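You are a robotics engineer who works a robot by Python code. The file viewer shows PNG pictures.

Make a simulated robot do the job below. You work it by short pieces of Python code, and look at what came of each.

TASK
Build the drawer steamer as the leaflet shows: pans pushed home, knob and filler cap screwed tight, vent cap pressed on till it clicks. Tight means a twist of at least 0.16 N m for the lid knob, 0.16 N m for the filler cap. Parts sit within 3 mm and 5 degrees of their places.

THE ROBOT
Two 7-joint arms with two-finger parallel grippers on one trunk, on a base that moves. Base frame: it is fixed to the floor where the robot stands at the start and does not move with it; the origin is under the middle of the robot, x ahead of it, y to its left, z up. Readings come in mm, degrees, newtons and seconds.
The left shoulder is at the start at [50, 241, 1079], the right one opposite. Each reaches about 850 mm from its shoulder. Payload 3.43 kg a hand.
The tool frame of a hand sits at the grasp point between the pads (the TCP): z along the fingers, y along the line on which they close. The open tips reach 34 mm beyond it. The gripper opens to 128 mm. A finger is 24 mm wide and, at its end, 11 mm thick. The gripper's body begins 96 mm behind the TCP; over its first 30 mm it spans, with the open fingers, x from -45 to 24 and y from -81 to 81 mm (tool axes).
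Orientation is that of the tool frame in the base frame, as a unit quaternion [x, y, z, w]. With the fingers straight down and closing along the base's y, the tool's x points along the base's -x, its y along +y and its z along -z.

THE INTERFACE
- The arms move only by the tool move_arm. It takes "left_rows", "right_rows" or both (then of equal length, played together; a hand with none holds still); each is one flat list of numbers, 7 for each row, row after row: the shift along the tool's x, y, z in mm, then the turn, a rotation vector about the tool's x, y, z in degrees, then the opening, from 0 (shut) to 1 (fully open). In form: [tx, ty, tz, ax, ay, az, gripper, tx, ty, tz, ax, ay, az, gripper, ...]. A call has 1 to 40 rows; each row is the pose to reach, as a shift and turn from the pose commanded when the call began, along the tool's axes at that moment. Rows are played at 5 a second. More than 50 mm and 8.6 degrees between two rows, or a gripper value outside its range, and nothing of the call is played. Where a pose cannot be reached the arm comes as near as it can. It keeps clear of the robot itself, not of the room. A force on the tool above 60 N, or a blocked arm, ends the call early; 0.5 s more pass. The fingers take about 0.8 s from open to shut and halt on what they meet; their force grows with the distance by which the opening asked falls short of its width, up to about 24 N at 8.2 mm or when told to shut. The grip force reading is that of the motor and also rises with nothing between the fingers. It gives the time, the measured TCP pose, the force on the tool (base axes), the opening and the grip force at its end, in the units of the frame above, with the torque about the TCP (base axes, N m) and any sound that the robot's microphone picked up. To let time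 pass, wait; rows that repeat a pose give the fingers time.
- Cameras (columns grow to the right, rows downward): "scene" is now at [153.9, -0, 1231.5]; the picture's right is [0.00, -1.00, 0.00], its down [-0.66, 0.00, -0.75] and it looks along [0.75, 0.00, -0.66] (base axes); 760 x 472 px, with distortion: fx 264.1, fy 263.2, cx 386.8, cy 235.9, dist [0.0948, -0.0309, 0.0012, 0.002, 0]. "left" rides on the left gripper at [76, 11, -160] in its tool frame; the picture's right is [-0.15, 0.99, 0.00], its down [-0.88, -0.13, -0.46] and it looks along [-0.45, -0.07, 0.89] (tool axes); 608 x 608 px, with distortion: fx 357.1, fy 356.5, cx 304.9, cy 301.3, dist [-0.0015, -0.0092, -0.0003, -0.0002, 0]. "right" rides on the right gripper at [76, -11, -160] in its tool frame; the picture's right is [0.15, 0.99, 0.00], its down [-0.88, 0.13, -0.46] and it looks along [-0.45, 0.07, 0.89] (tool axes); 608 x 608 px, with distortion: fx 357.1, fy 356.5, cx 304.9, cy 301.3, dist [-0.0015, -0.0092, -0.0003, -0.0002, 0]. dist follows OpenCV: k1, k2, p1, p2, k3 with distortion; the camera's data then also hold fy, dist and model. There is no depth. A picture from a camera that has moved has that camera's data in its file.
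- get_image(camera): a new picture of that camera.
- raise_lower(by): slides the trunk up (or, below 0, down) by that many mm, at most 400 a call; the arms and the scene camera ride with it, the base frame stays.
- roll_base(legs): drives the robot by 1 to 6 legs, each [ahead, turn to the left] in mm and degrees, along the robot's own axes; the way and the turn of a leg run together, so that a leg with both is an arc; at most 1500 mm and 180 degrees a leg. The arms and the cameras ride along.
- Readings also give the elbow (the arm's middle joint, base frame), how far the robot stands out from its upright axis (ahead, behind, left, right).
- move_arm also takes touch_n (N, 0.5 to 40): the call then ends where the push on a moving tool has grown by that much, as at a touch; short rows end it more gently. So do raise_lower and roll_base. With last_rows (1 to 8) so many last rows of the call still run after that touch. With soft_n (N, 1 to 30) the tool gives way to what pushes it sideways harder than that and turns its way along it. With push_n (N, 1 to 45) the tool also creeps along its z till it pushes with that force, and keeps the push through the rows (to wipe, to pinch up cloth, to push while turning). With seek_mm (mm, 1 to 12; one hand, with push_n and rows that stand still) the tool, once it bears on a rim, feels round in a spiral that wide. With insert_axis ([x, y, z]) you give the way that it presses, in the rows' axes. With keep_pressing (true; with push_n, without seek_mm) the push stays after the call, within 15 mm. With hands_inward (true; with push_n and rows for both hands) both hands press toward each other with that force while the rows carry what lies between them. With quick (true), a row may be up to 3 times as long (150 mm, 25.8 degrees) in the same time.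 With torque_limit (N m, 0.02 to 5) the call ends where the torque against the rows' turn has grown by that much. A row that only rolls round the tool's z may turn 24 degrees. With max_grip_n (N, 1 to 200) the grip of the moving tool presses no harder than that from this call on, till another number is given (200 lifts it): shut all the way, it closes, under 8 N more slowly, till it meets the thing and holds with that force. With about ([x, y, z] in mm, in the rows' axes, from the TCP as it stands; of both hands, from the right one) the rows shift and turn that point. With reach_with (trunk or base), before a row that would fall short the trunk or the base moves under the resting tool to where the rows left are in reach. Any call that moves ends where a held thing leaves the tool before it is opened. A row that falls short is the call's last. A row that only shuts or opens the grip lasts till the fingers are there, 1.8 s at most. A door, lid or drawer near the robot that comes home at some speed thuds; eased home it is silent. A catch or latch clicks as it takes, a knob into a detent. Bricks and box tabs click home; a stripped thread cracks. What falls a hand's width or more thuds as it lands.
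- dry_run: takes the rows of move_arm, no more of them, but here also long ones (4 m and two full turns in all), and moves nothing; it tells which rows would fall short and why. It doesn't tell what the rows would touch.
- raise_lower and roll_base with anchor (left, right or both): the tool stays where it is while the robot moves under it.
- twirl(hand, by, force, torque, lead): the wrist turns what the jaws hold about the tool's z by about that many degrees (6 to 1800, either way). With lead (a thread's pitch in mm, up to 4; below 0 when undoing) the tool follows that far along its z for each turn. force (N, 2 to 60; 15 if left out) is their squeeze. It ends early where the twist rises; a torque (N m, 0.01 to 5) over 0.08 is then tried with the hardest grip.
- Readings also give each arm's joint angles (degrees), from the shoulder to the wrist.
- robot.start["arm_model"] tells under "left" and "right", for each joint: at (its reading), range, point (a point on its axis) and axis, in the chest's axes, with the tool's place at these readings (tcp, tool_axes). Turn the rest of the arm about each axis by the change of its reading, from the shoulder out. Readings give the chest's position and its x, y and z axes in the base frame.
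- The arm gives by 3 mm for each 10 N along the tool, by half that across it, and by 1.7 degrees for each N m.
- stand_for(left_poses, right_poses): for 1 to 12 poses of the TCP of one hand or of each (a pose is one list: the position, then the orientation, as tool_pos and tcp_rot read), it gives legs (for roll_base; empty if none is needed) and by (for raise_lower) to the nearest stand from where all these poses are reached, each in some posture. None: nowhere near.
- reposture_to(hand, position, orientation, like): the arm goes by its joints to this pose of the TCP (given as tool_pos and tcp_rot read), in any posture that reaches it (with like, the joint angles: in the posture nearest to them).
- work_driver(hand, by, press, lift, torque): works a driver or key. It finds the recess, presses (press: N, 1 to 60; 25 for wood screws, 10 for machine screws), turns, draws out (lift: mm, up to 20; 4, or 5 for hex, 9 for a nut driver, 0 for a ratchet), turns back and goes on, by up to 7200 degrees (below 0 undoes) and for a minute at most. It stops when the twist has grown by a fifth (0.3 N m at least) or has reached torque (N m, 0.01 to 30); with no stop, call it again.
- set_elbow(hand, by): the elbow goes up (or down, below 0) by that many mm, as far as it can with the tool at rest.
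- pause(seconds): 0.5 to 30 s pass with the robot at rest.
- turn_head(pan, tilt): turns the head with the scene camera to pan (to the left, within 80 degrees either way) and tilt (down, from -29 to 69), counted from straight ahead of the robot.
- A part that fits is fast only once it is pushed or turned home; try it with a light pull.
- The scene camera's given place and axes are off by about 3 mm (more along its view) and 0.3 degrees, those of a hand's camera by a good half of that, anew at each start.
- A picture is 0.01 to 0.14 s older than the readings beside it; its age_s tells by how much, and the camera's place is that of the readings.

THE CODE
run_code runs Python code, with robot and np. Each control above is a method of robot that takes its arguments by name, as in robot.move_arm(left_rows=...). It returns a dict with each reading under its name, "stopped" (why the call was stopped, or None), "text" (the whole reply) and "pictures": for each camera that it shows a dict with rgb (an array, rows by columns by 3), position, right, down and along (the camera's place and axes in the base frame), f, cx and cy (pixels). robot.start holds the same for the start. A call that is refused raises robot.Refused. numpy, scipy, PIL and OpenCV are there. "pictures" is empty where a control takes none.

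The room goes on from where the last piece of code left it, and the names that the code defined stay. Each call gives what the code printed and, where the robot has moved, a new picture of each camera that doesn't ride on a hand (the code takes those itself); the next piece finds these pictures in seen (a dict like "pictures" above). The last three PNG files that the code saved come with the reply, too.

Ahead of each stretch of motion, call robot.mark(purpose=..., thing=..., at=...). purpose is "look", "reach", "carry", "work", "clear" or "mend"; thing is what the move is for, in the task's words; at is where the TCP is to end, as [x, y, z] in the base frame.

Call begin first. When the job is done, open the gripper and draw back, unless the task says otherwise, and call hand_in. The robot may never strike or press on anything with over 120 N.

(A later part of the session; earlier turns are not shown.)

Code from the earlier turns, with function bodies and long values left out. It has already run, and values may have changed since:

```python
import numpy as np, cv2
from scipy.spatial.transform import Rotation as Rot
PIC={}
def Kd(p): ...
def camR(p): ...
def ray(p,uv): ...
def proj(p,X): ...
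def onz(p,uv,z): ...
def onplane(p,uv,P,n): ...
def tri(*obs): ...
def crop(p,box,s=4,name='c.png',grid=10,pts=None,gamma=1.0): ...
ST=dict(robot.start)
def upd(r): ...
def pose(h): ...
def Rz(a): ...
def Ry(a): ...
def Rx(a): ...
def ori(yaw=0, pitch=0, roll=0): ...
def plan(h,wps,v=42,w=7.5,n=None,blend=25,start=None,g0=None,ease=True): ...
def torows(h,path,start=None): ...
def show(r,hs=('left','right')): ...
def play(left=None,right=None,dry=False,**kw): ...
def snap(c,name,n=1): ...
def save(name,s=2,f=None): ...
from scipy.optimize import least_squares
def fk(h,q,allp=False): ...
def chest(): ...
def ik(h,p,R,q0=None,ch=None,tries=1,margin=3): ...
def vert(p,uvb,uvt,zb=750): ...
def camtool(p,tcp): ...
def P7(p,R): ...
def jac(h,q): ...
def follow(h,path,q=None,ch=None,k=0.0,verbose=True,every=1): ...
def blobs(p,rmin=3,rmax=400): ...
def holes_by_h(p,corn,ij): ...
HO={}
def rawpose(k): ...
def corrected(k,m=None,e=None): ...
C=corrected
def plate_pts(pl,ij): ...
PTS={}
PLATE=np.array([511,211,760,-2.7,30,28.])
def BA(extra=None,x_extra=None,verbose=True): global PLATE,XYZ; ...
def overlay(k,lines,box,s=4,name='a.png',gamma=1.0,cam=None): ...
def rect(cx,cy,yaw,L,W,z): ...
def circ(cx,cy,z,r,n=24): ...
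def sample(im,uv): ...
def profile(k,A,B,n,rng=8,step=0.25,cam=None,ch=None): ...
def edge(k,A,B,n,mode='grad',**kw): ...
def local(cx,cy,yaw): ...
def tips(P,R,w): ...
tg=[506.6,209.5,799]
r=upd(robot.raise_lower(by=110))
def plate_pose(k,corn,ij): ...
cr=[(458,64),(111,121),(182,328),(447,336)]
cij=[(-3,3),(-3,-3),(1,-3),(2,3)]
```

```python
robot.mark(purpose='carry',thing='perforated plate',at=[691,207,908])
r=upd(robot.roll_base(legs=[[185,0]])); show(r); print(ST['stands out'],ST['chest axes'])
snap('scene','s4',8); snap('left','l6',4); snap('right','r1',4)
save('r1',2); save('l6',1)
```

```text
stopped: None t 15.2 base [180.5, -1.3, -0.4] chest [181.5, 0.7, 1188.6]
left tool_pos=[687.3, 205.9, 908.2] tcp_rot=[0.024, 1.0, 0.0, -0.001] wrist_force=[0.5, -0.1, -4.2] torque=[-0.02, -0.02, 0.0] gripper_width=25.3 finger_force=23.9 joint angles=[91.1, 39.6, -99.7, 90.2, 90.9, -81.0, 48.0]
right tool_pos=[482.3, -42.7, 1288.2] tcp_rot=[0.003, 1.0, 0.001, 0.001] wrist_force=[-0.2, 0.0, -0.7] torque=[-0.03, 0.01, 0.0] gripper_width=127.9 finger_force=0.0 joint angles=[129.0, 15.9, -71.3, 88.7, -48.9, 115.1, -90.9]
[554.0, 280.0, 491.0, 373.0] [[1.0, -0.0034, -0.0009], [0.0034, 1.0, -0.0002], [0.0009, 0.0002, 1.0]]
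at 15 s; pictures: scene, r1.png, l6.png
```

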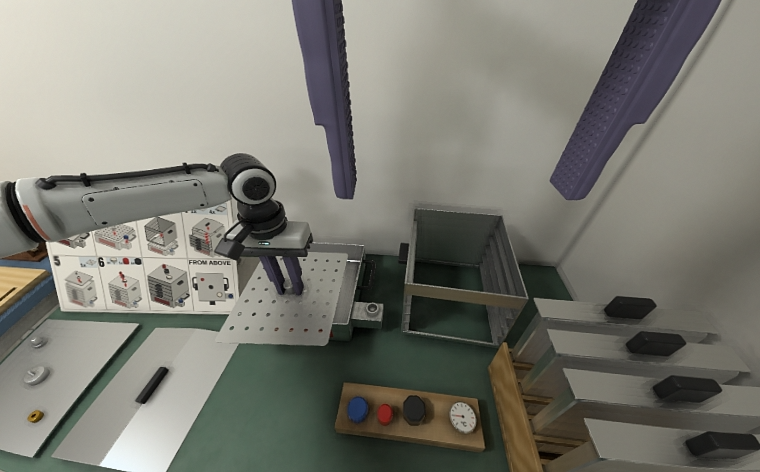

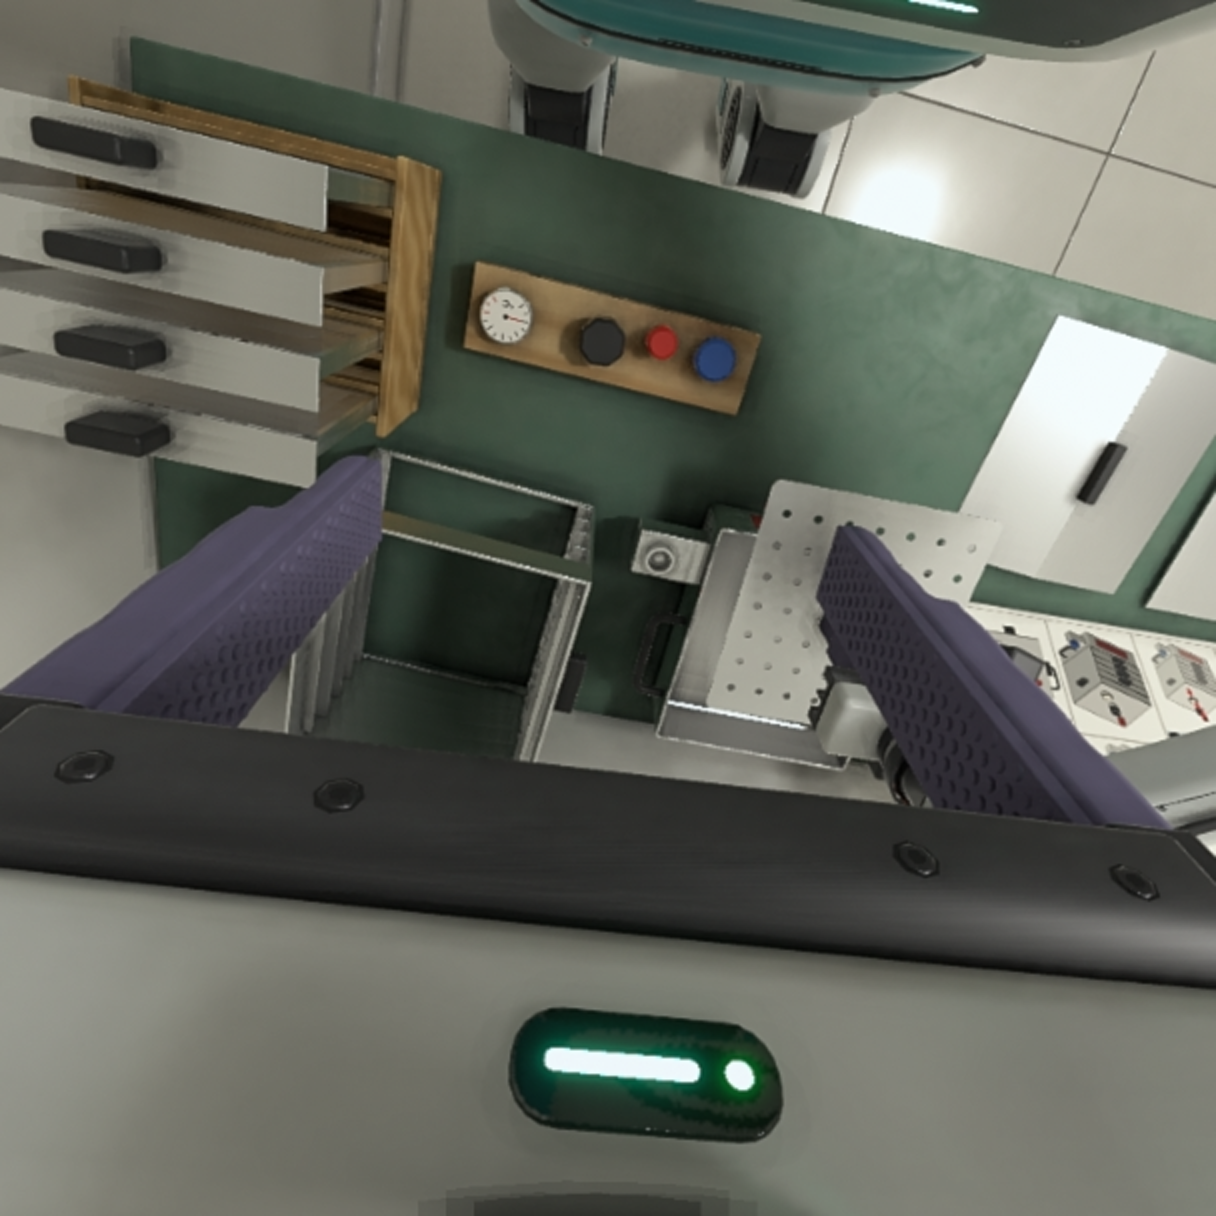

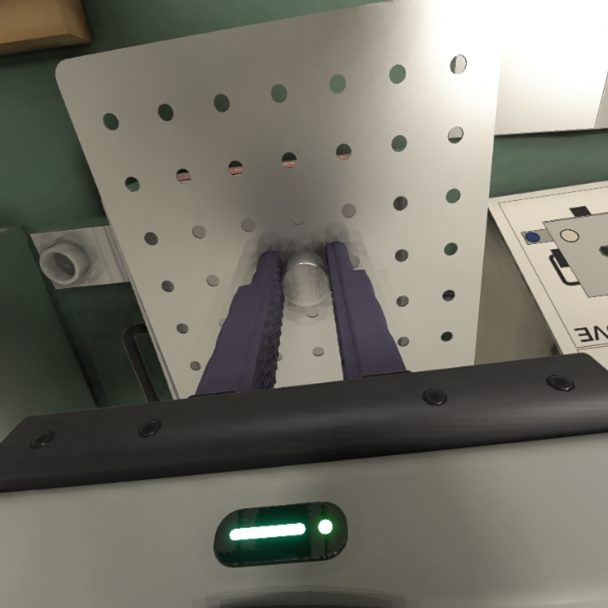

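```python
allp=np.array([XYZ[n] for n in XYZ])
crop('r1',(170,210,440,400),6,'a.png',pts=proj(C('r1'),allp),gamma=0.75)
crop('s4',(325,195,545,360),7,'b.png',pts=proj(C('s4'),allp),gamma=0.75)
crop('r1',(0,20,400,260),4,'c.png',pts=proj(C('r1'),allp),gamma=0.8)
print(proj(C('l6'),XYZ['neck']),proj(C('l6'),XYZ['blockBL']))
```

```text
[ 59.9 263.7] [68.3 30.4]
at 15 s; pictures: a.png, b.png, c.png
```

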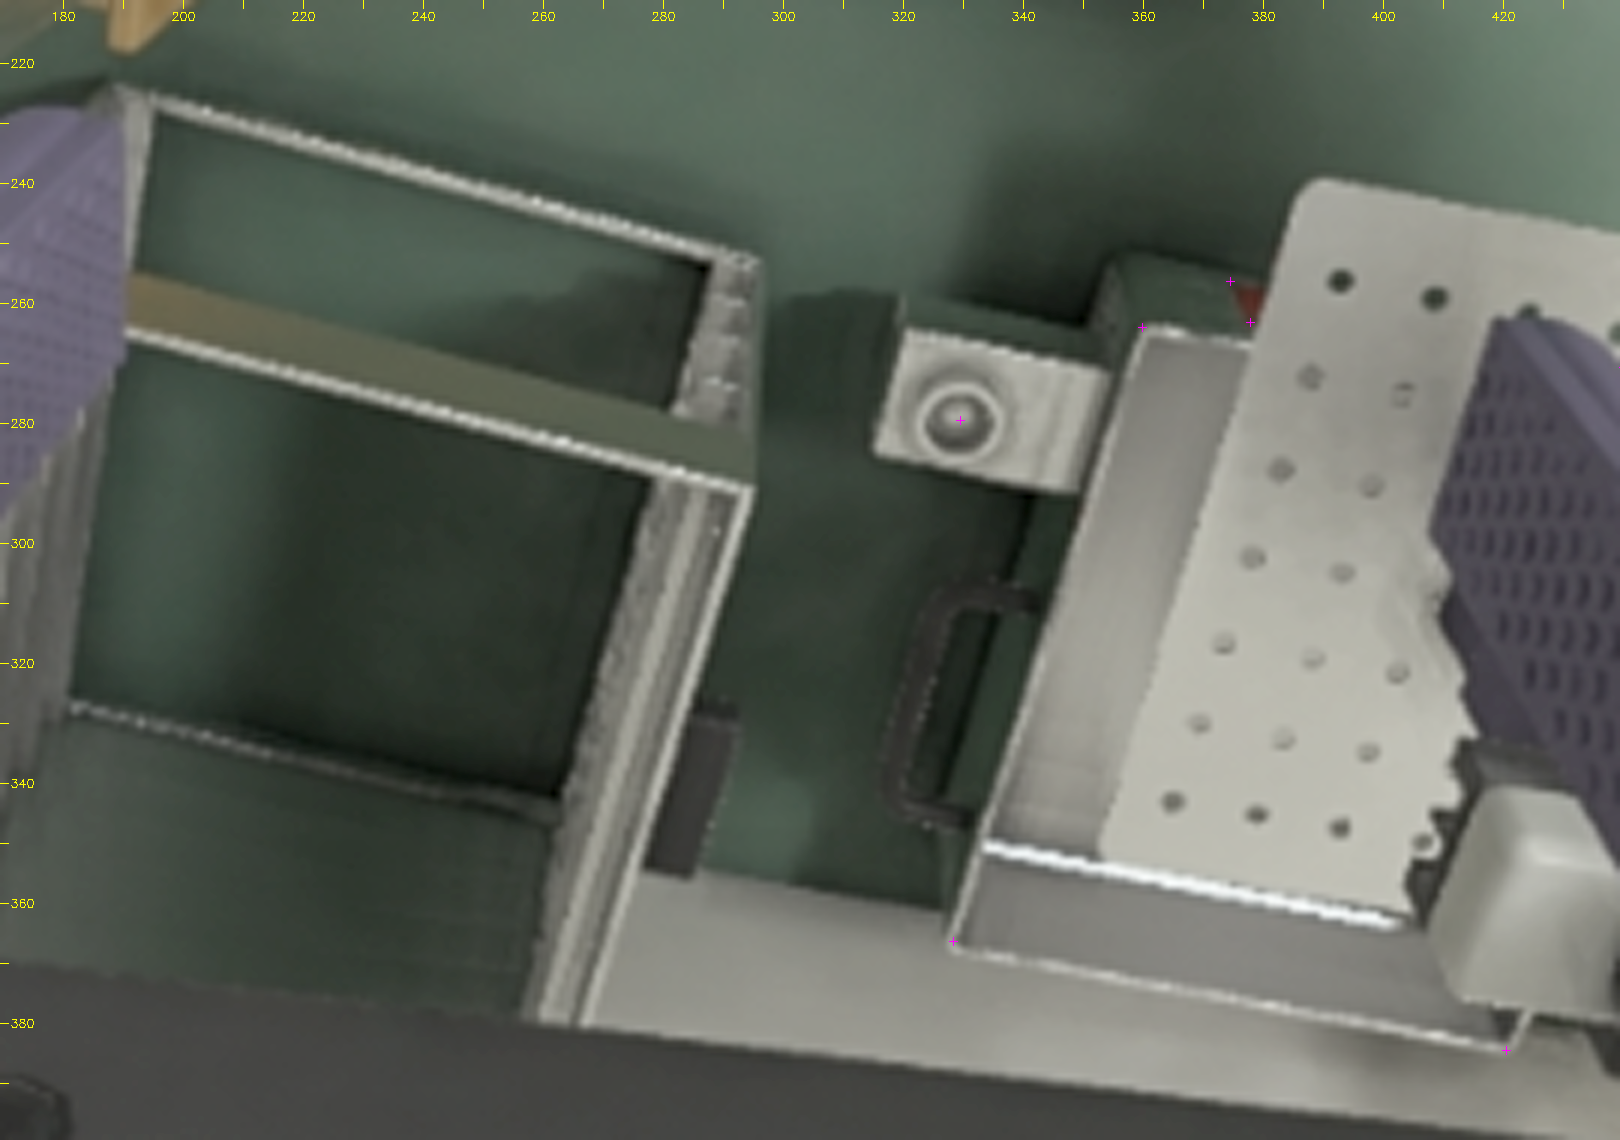

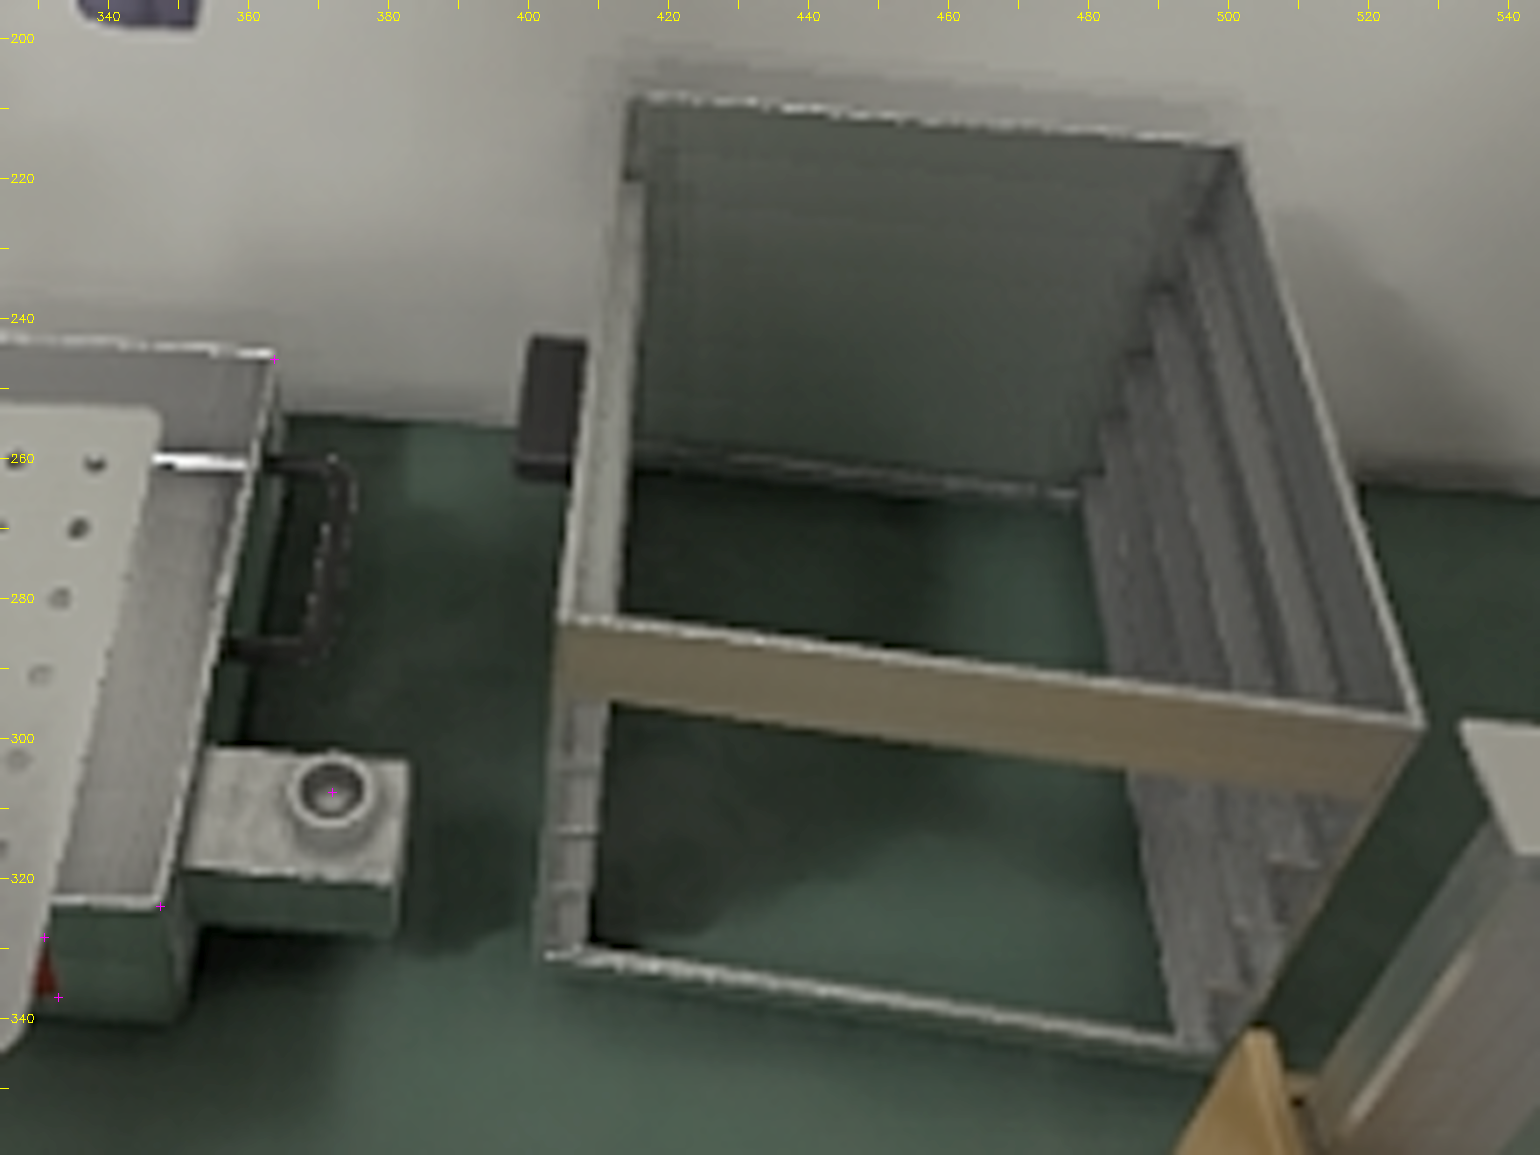

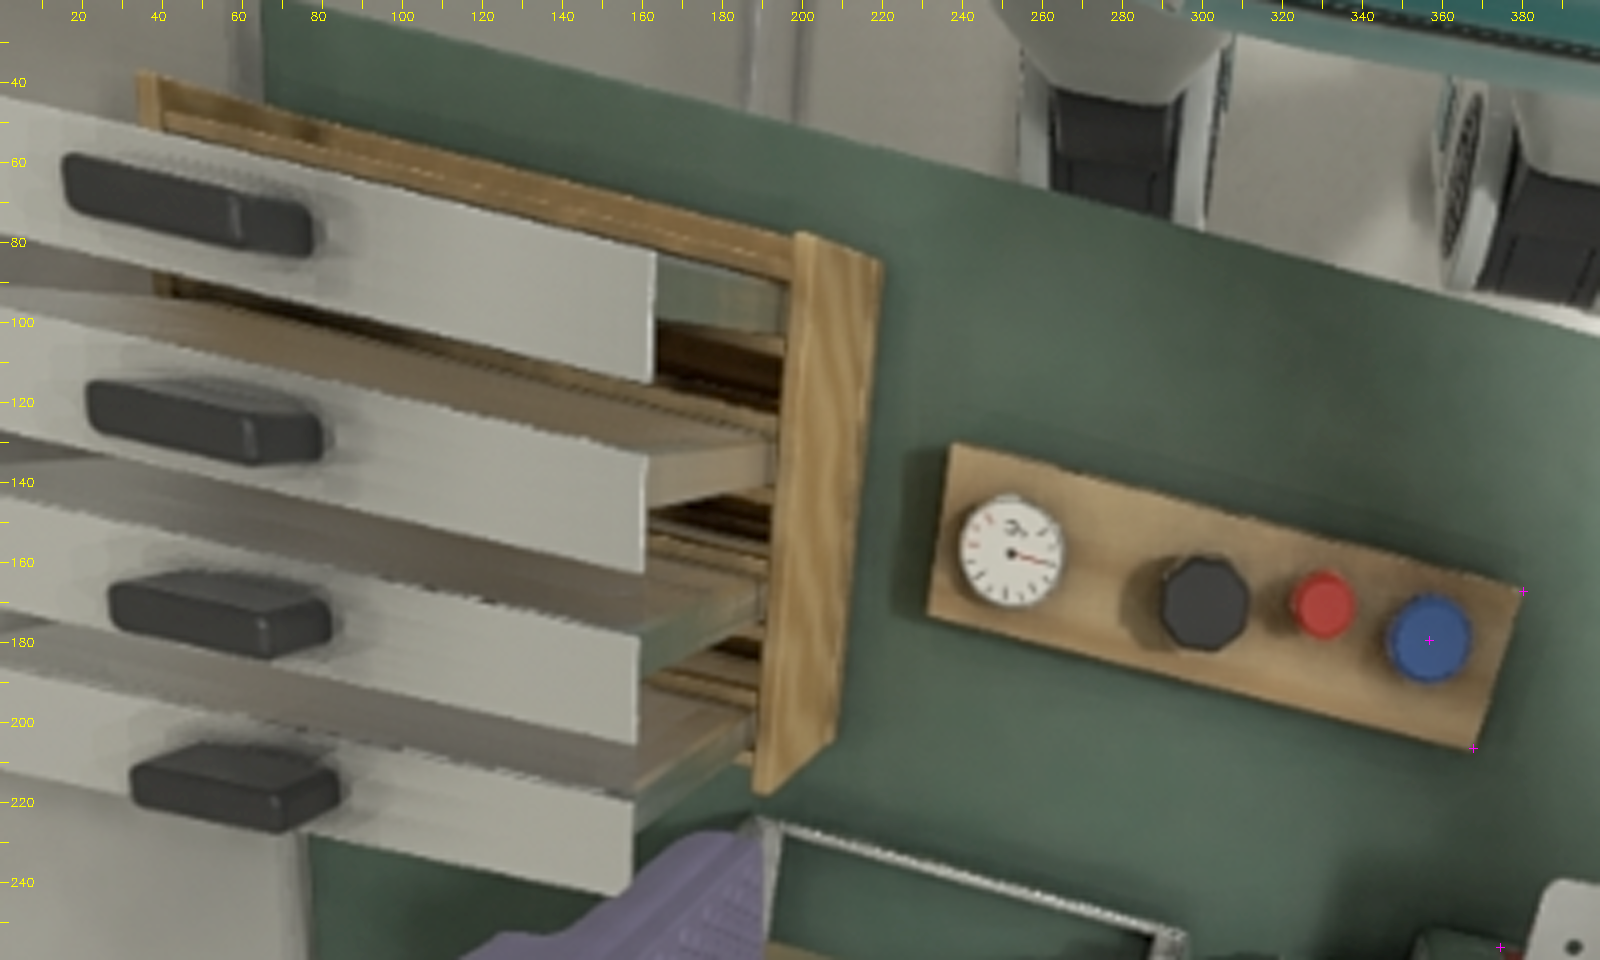

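```python
def add(n,**kw): PTS.setdefault(n,{}).update(kw)
add('rimFR',r1=(360,264.2),s4=(347,323.7)); add('rimBR',r1=(328,367.3),s4=(363.6,245)); add('rimBL',r1=(420.6,384.3))
add('neck',r1=(329.2,279.7),s4=(371.8,307.3),l6=(59.5,264)); add('blue',r1=(356.7,179.4)); add('blockBL',r1=(368,206.7)); add('blockFL',r1=(380.3,167.3))
add('cabFL',s1=(404,182),s3=(402,222.6),s4=(405,283),r1=(294.6,290.6),l2=(25.5,372.3))
add('cabFR',s1=(511.3,189),s3=(496.3,231),s4=(527.5,297.7))
add('cabBL',s1=(413.7,137.6),s3=(411,173),s4=(415,208.3))
add('cabBR',s1=(493,141.6),s3=(482.6,178.4),s4=(501.5,215.6))
add('cabLowL',s1=(401.5,241.3),s4=(402.5,330.6),r1=(295.7,252.6),l2=(91,231.3),s3=(400.4,269.7))
add('cabH',s4=(400.3,242.5),r1=(285.3,356),s1=(400.3,165.5),s3=(398.5,200.6))
add('gauge',s1=(452.4,289),s3=(444.6,319),r0=(235,281.6),r1=(252.3,157.8))
add('black',s1=(410.8,283),r0=(284.5,294.3),r1=(300.5,170.5))
add('red',s1=(385.6,285.6),r0=(315,294),r1=(330.2,171))
add('p1a',s1=(555,245.5),s3=(524.3,299),r1=(163.5,82.5))
add('p1b',s1=(545.5,228),s3=(517.3,281),r1=(162.7,115.3))
add('p1c',s1=(760,257),s3=(689.7,313))
add('p2a',s1=(539.5,219.5),s3=(514.7,272.5),r1=(161.5,133.3)); add('p2b',s1=(532.3,205.6),s3=(509,258),r1=(160.3,162.7))
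add('p3a',s1=(528,199),s3=(507,251),r1=(159.5,178.7)); add('p3b',s1=(522.5,188),s3=(502,238.3),r1=(158.6,205.6))
add('p4a',s1=(519.5,182.3),s3=(500,232.3),r1=(158,220),s4=(540.7,316.3)); add('p4b',s1=(514.5,172.5),s3=(496,222),r1=(157.3,243.7),s4=(533,297.3))
BA()
crop('s4',(0,310,250,472),6,'a.png')
crop('r1',(460,140,608,320),7,'b.png')
crop('s4',(520,280,760,472),6,'c.png',gamma=0.7)
```

```text
s [-0.62, -2.22, -5.39, -0.18, -0.04, -0.32]
l [-1.97, -0.18, 0.45, -0.07, 0.03, 0.05]
r [0.84, 0.75, 0.78, -0.01, 0.03, 0.04]
plate [506.99, 209.48, 761.64, -2.7, 29.96, 27.99] cost 40.097428673070766
labTL [642.7 258.1 811.9] [0.0, 0.2, 0.1, 0.1]
labTR [631.7 119.3 811.8] [0.1, 0.1, 0.3, 0.1]
labBL [643.3 258.3 775.2] [0.2, 0.1, 0.2, 0.2]
labBR [630.9 119.1 776.7] [0.1, 0.1, 0.2, 0.1]
rimFL [649.3 295.1 829.3] [0.2, 0.7]
rimFR [631.4  82.  830.2] [0.1, 0.3, 0.2, 0.1, 0.1, 0.4]
rimBL [892.3 274.9 828.8] [0.1, 0.1, 0.1]
rimBR [873.   63.5 828.9] [0.3, 0.7, 0.3, 0.4]
neck [669.3  31.4 832.3] [0.1, 0.2, 0.3, 0.3, 0.0]
blockBL [534.2  81.8 790.8] [0.2, 0.2, 0.3, 0.5, 0.4, 0.1]
blockFL [465.6  88.5 789.5] [0.4, 0.1, 0.2, 0.3, 0.3]
blue [488.8  49.5 806.6] [1.1, 0.6, 0.2, 0.3, 0.3]
pknob [506.7 209.6 785. ] [0.3, 0.1, 0.1, 0.5]
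cabFL [644.  -35.  951.7] [0.4, 0.2, 0.2, 0.1, 0.2]
cabFR [ 616.3 -247.   950. ] [0.3, 0.2, 0.1]
cabBL [885.7 -72.1 949.4] [0.2, 0.6, 0.4]
cabBR [ 856.2 -279.8  948.2] [0.3, 0.2, 0.3]
cabLowL [643.8 -37.  778.9] [0.4, 0.3, 0.1, 0.4, 0.5]
cabH [798.1 -33.5 910.1] [0.2, 0.1, 0.1, 0.5]
gauge [ 479.1 -130.7  803.5] [0.1, 0.2, 0.0, 0.1]
black [487.  -48.1 810.8] [0.1, 0.0, 0.1]
red [480.9   1.9 808.7] [0.5, 0.4, 0.1]
p1a [ 395.4 -206.1 1004.7] [0.4, 0.5, 0.4]
p1b [ 427.  -207.2 1006.9] [0.7, 0.1, 0.3]
p1c [ 374.4 -414.6 1010.2] [0.1, 0.1]
p2a [ 445.5 -209.  1006.3] [0.5, 0.5, 0.0]
p2b [ 476.8 -211.1 1007.7] [0.2, 0.1, 0.1]
p3a [ 495.1 -213.1 1006.9] [0.7, 0.5, 0.1]
p3b [ 527.  -215.5 1007.3] [0.2, 0.4, 0.0]
p4a [ 545.1 -217.2 1007. ] [0.2, 0.2, 0.1, 0.1]
p4b [ 575.6 -219.  1008.4] [0.3, 0.2, 0.1, 0.0]
at 15 s; pictures: a.png, b.png, c.png
```

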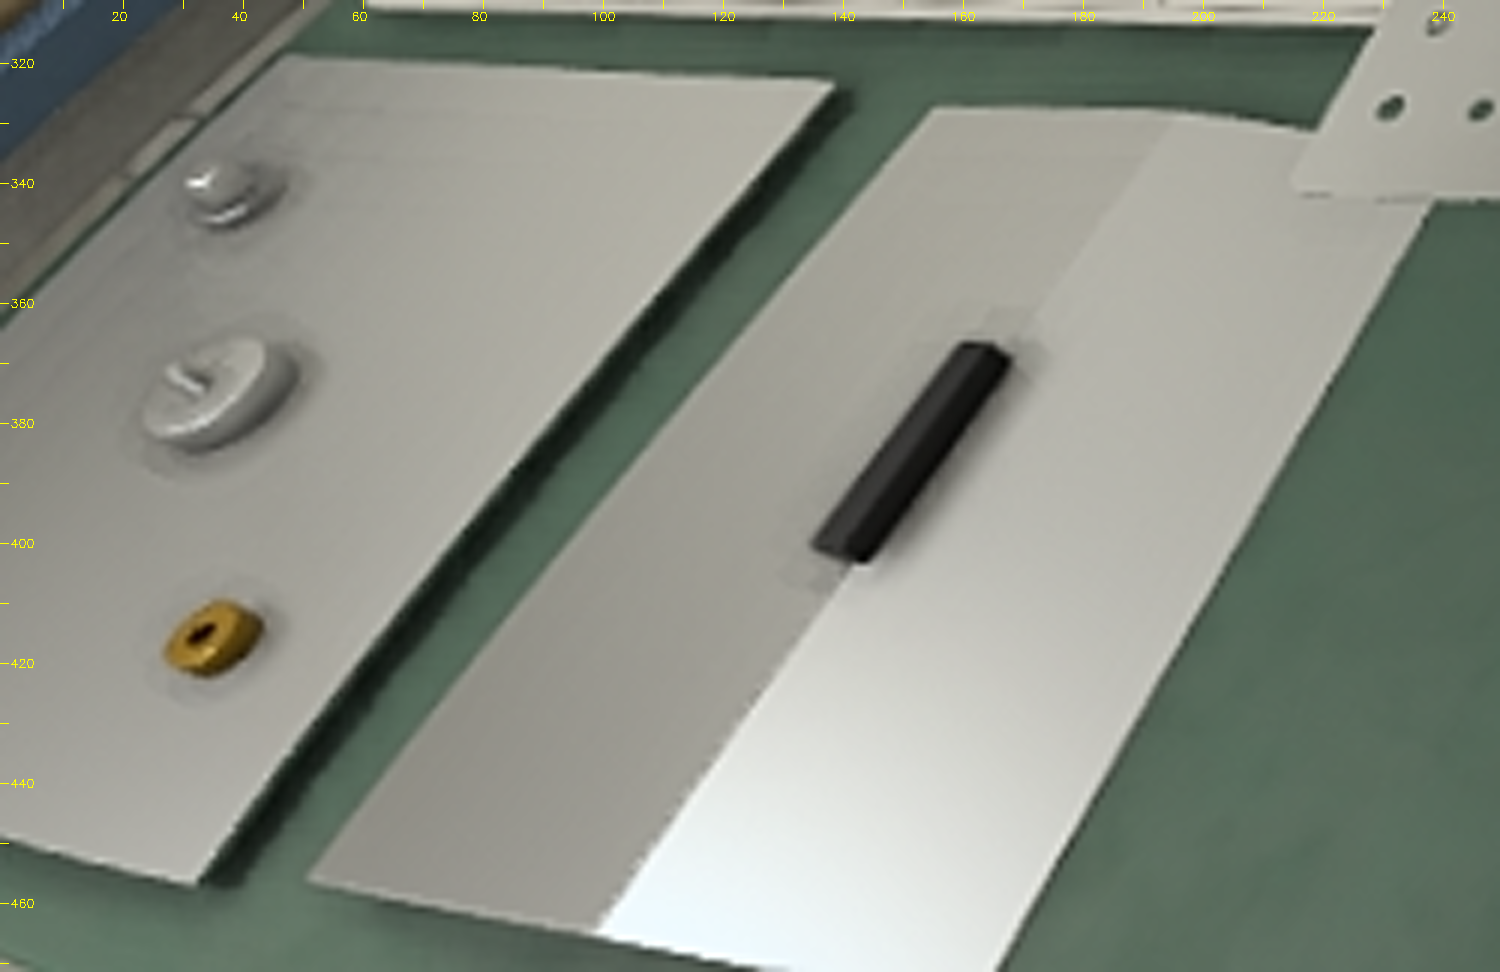

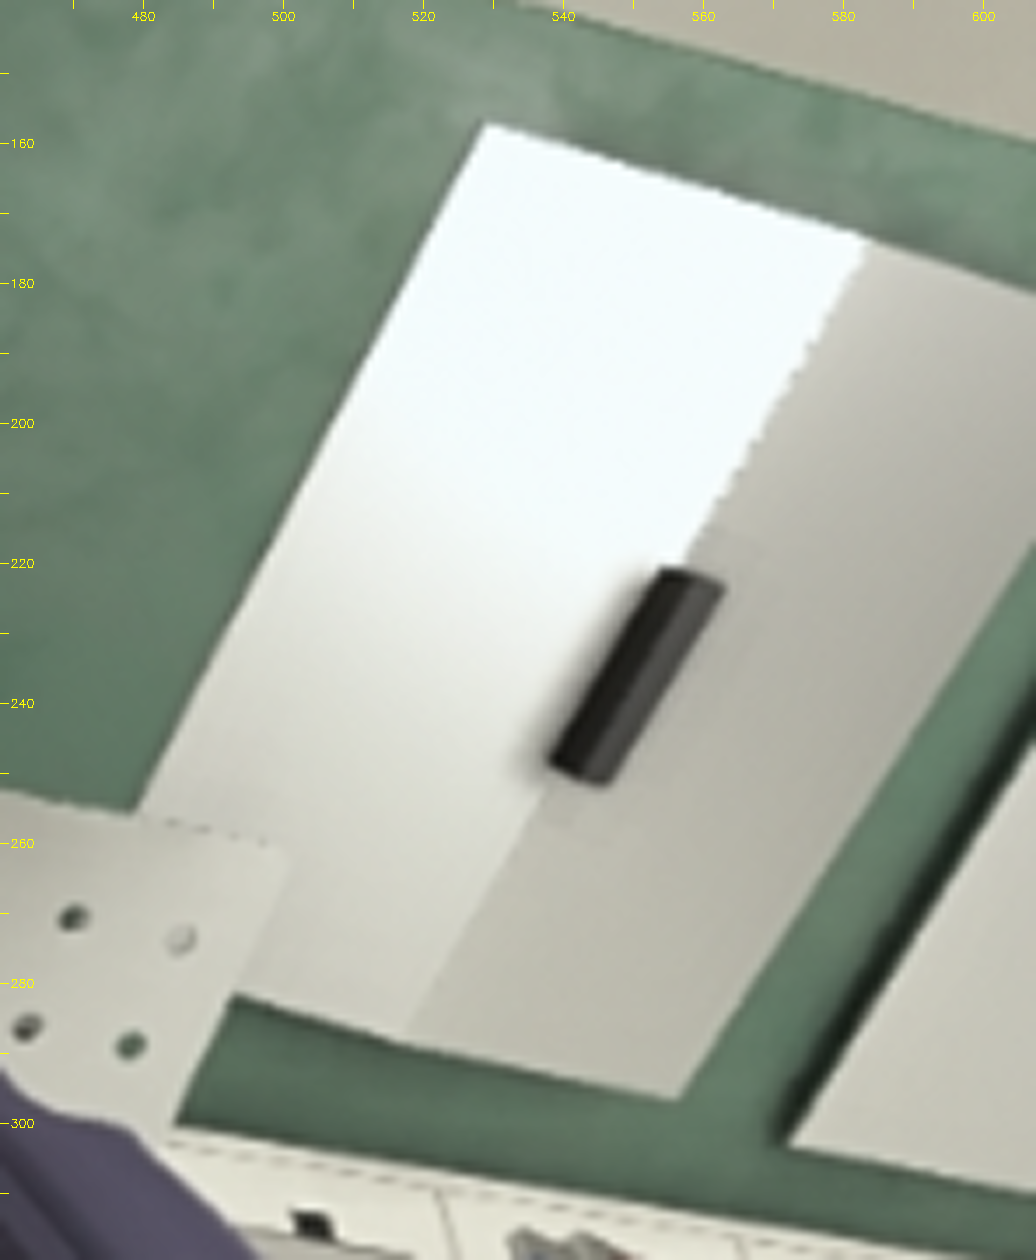

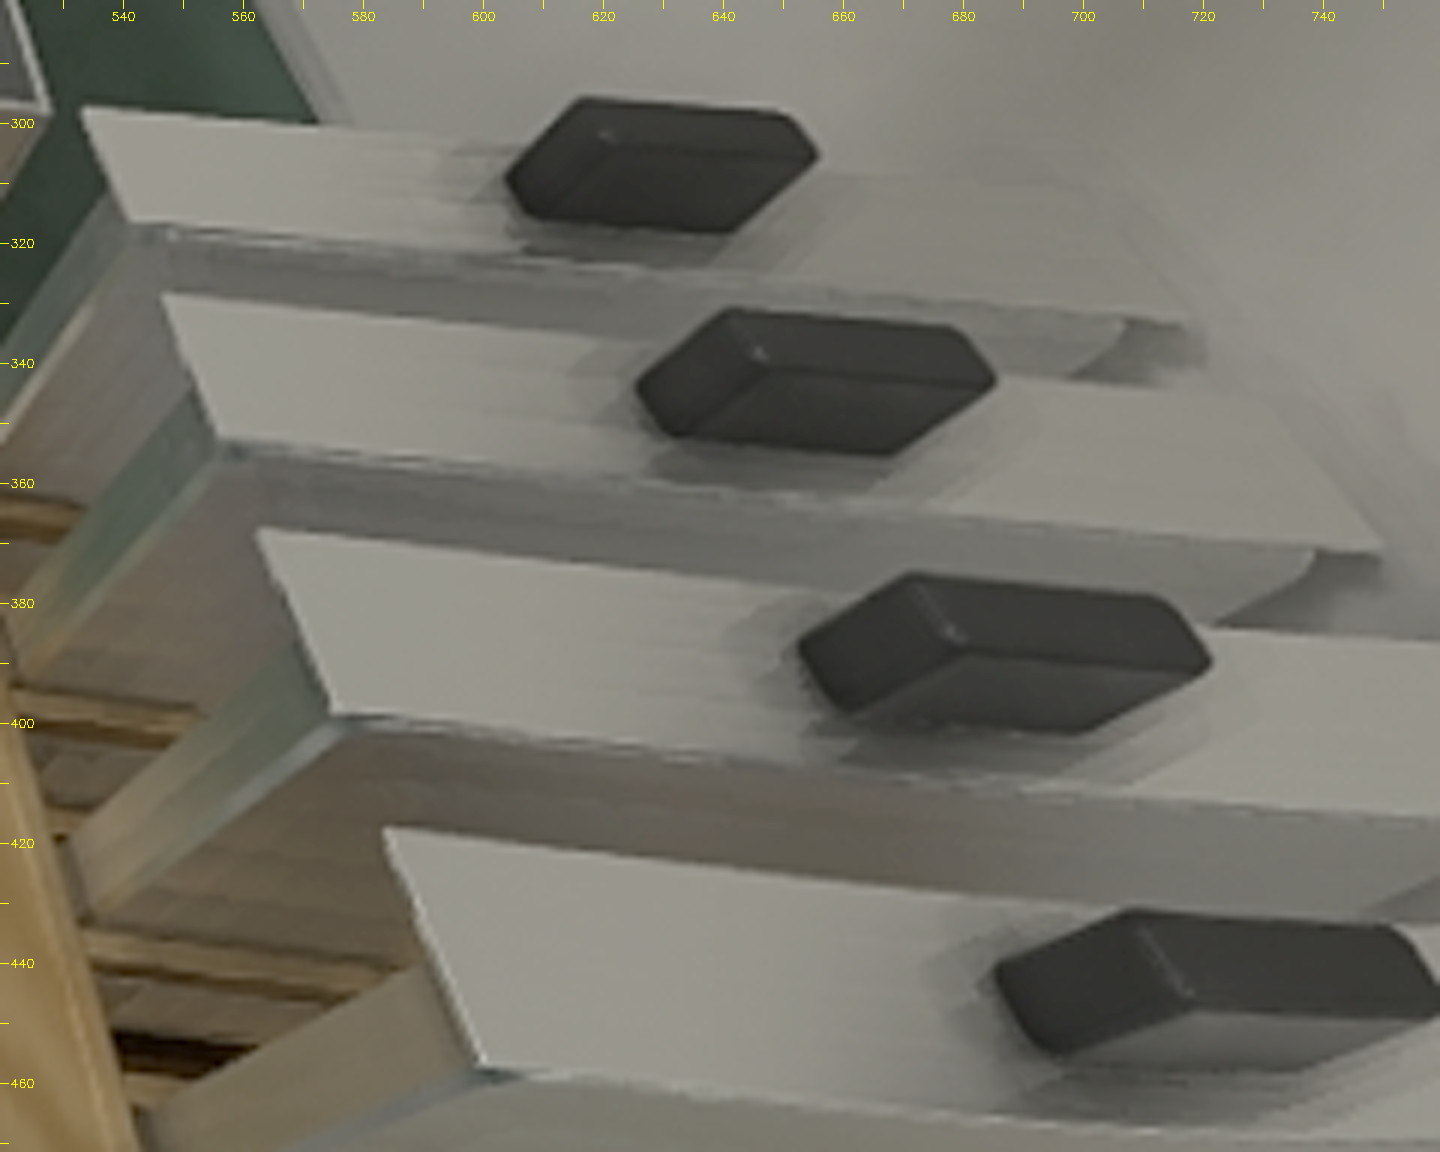

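```python
def fit_rect(obs,x0,L,W,z,mode='max',rng=4,verbose=True,freez=False):
    # obs: list of (pic, side, a, b): a..b along that side in local mm
    x=np.array(list(x0)+[L,W,z],float); meas=[]
    Lf=local(*x[:3]); ex=Rz(x[2]).apply([1,0,0]); ey=Rz(x[2]).apply([0,1,0])
    for k,s,a,b in obs:
        for u,v in((a,(a+b)/2),((a+b)/2,b)):
            if s in'FB': e=(L/2 if s=='B' else -L/2); A,B,n=Lf(e,u,z),Lf(e,v,z),ex
            else: e=(W/2 if s=='L' else -W/2); A,B,n=Lf(u,e,z),Lf(v,e,z),ey
            d=edge(k,A,B,n,mode,rng=rng); M=(A+B)/2+d*n; p=C(k); meas.append((k,s,p['position'],M))
    def f(x):
        r=[]
        for k,s,o,M in meas:
            X=o+(M-o)*(x[5]-o[2])/(M[2]-o[2]); l=Rz(-x[2]).apply(X-[x[0],x[1],0])
            r.append({'F':l[0]+x[3]/2,'B':l[0]-x[3]/2,'R':l[1]+x[4]/2,'L':l[1]-x[4]/2}[s])
        return np.r_[r,(x[5]-z)*(0.3 if freez else 30),(x[3]-L)*.3,(x[4]-W)*.3]
    s=least_squares(f,x,loss='soft_l1',f_scale=0.5)
    if verbose: print('rect',s.x.round(2).tolist(),[(m[0],m[1],round(float(r),1)) for m,r in zip(meas,s.fun)])
    return s.x
TANK=fit_rect([('l2','F',-95,95),('l2','B',-95,95),('l2','L',-105,105),('l2','R',-105,105),('r1','R',-105,105),('r1','B',-95,60),('s4','R',-105,105),('s4','B',-95,0),('s2','F',-95,95),('s2','L',-105,105)],[761.5,178.7,-4.7],244,215,829.7,freez=True)
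# rail corners of the gripper, in tool axes
p=C('r1'); T=PIC['r1']['tcp']
for uv in[(16,352),(0,368),(592,413),(607,430),(300,381)]:
    X=onplane(p,uv,T[0]+T[1].apply([0,0,-96]),T[1].apply([0,0,1])); print(uv,T[1].inv().apply(X-T[0]))
Pp,Rp,n=plate_pose('l6',cr,cij); print(Pp,Rp.as_euler('xyz',degrees=True).round(2).tolist(),n)
T=pose('left'); dR=Rz(TANK[2])*Rp.inv()
tl=np.array([TANK[0],TANK[1],840])+dR.apply(T[0]-Pp); Rl=dR*T[1]; print(tl)
pL=plan('left',[(tl+[0,0,15],Rl),(tl,Rl)],v=30)
pR=plan('right',[([488.8,49.5,890],ori(0,0,-35),0.42)])
follow('left',pL,every=10); follow('right',pR,every=3)
play(left=pL,right=pR,dry=True)
```

```text
rect [760.32, 178.91, -4.68, 243.6, 212.39, 830.81] [('l2', 'F', -0.1), ('l2', 'F', -0.1), ('l2', 'B', -0.2), ('l2', 'B', -0.7), ('l2', 'L', 0.1), ('l2', 'L', -0.1), ('l2', 'R', -0.8), ('l2', 'R', -0.9), ('r1', 'R', 0.7), ('r1', 'R', 0.1), ('r1', 'B', 0.2), ('r1', 'B', 0.2), ('s4', 'R', 0.3), ('s4', 'R', 0.2), ('s4', 'B', -0.1), ('s4', 'B', 0.3), ('s2', 'F', 0.4), ('s2', 'F', -0.1), ('s2', 'L', -0.1), ('s2', 'L', -0.0)]
(16, 352) [ 19.7 -66.3 -96. ]
(0, 368) [ 14.7 -70.9 -96. ]
(592, 413) [ 21.   65.4 -96. ]
(607, 430) [ 16.2  72.1 -96. ]
(300, 381) [ 20.7  -4.9 -96. ]
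[689.8 204.4 872.4] [-0.12, -0.3, -3.08] 19
[758.  180.4 875.9]
0 [694. 203. 906.] q [  91.   38. -100.   88.   91.  -81.   47.] elbow [ 489.  417. 1189.] err 0.0
4 [758. 180. 876.] q [ 87.  25. -99.  65.  92. -79.  36.] elbow [ 521.  354. 1169.] err 0.0
0 [ 482.  -41. 1279.] q [128.  16. -71.  91. -49. 114. -91.] elbow [ 465. -310. 1381.] err 0.0
3 [ 484.  -16. 1171.] q [117.  16. -76. 105. -58. 102. -94.] elbow [ 498. -307. 1333.] err 0.0
6 [ 486.   13. 1048.] q [ 106.   12.  -85.  113.  -73.   91. -100.] elbow [ 527. -285. 1272.] err 0.0
9 [488.  41. 926.] q [  94.    5.  -98.  110.  -89.   81. -108.] elbow [ 541. -252. 1207.] err 0.0
11 [489.  50. 890.] q [  90.    3. -102.  107.  -93.   79. -111.] elbow [ 541. -240. 1187.] err 0.0
12 rows: every row is in reach
at 15 s; pictures: scene
```

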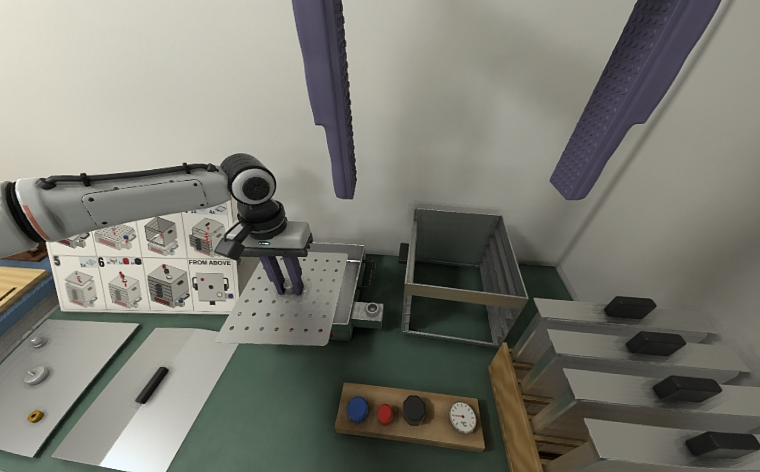

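```python
T=pose('left'); dR=Rz(TANK[2]+2.9)
tl=np.array([760.8,178.9,840])+dR.apply(T[0]-Pp); Rl=dR*T[1]
pL=plan('left',[(tl+[-6,2,22],Rl),(tl,Rl)],v=14,blend=12)
robot.mark(purpose='carry',thing='perforated plate',at=list(tl))
play(left=pL,right=pR)
snap('left','l7',4); snap('right','r2',4); snap('scene','s5',6)
print(ST['right_elbow'])
overlay('l7',[rect(*TANK[:3],244,214,830)],(0,0,608,420),2.5,'a.png')
overlay('r2',[rect(*TANK[:3],244,214,830),circ(488.8,49.5,806.6,17.5),circ(669.3,31.4,832.3,14)]+tips(*pose('right'),ST['right_gripper_width']),(0,0,608,420),2.5,'b.png')
```

```text
stopped: None t 18.5 base [181.3, -0.4, -0.0] chest [181.4, 0.4, 1188.8]
left tool_pos=[758.5, 181.1, 875.3] tcp_rot=[0.037, 0.999, -0.001, -0.001] wrist_force=[-0.1, -0.8, -3.6] torque=[0.02, 0.0, 0.0] gripper_width=25.3 finger_force=24.3 joint angles=[86.0, 25.5, -98.5, 65.3, 91.1, -79.2, 35.9]
right tool_pos=[486.5, 50.1, 891.0] tcp_rot=[-0.3, 0.954, 0.001, -0.003] wrist_force=[-0.4, -0.5, -0.3] torque=[0.0, -0.01, -0.04] gripper_width=58.0 finger_force=0.0 joint angles=[96.0, 1.4, -106.6, 107.3, -88.8, 72.5, -110.3]
  > left joints allow a turn about the tool's z of: [200.0, -130.0]
  > right joints allow a turn about the tool's z of: [280.0, -60.0]
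[541.3, -233.2, 1216.7]
at 18 s; pictures: scene, a.png, b.png
```

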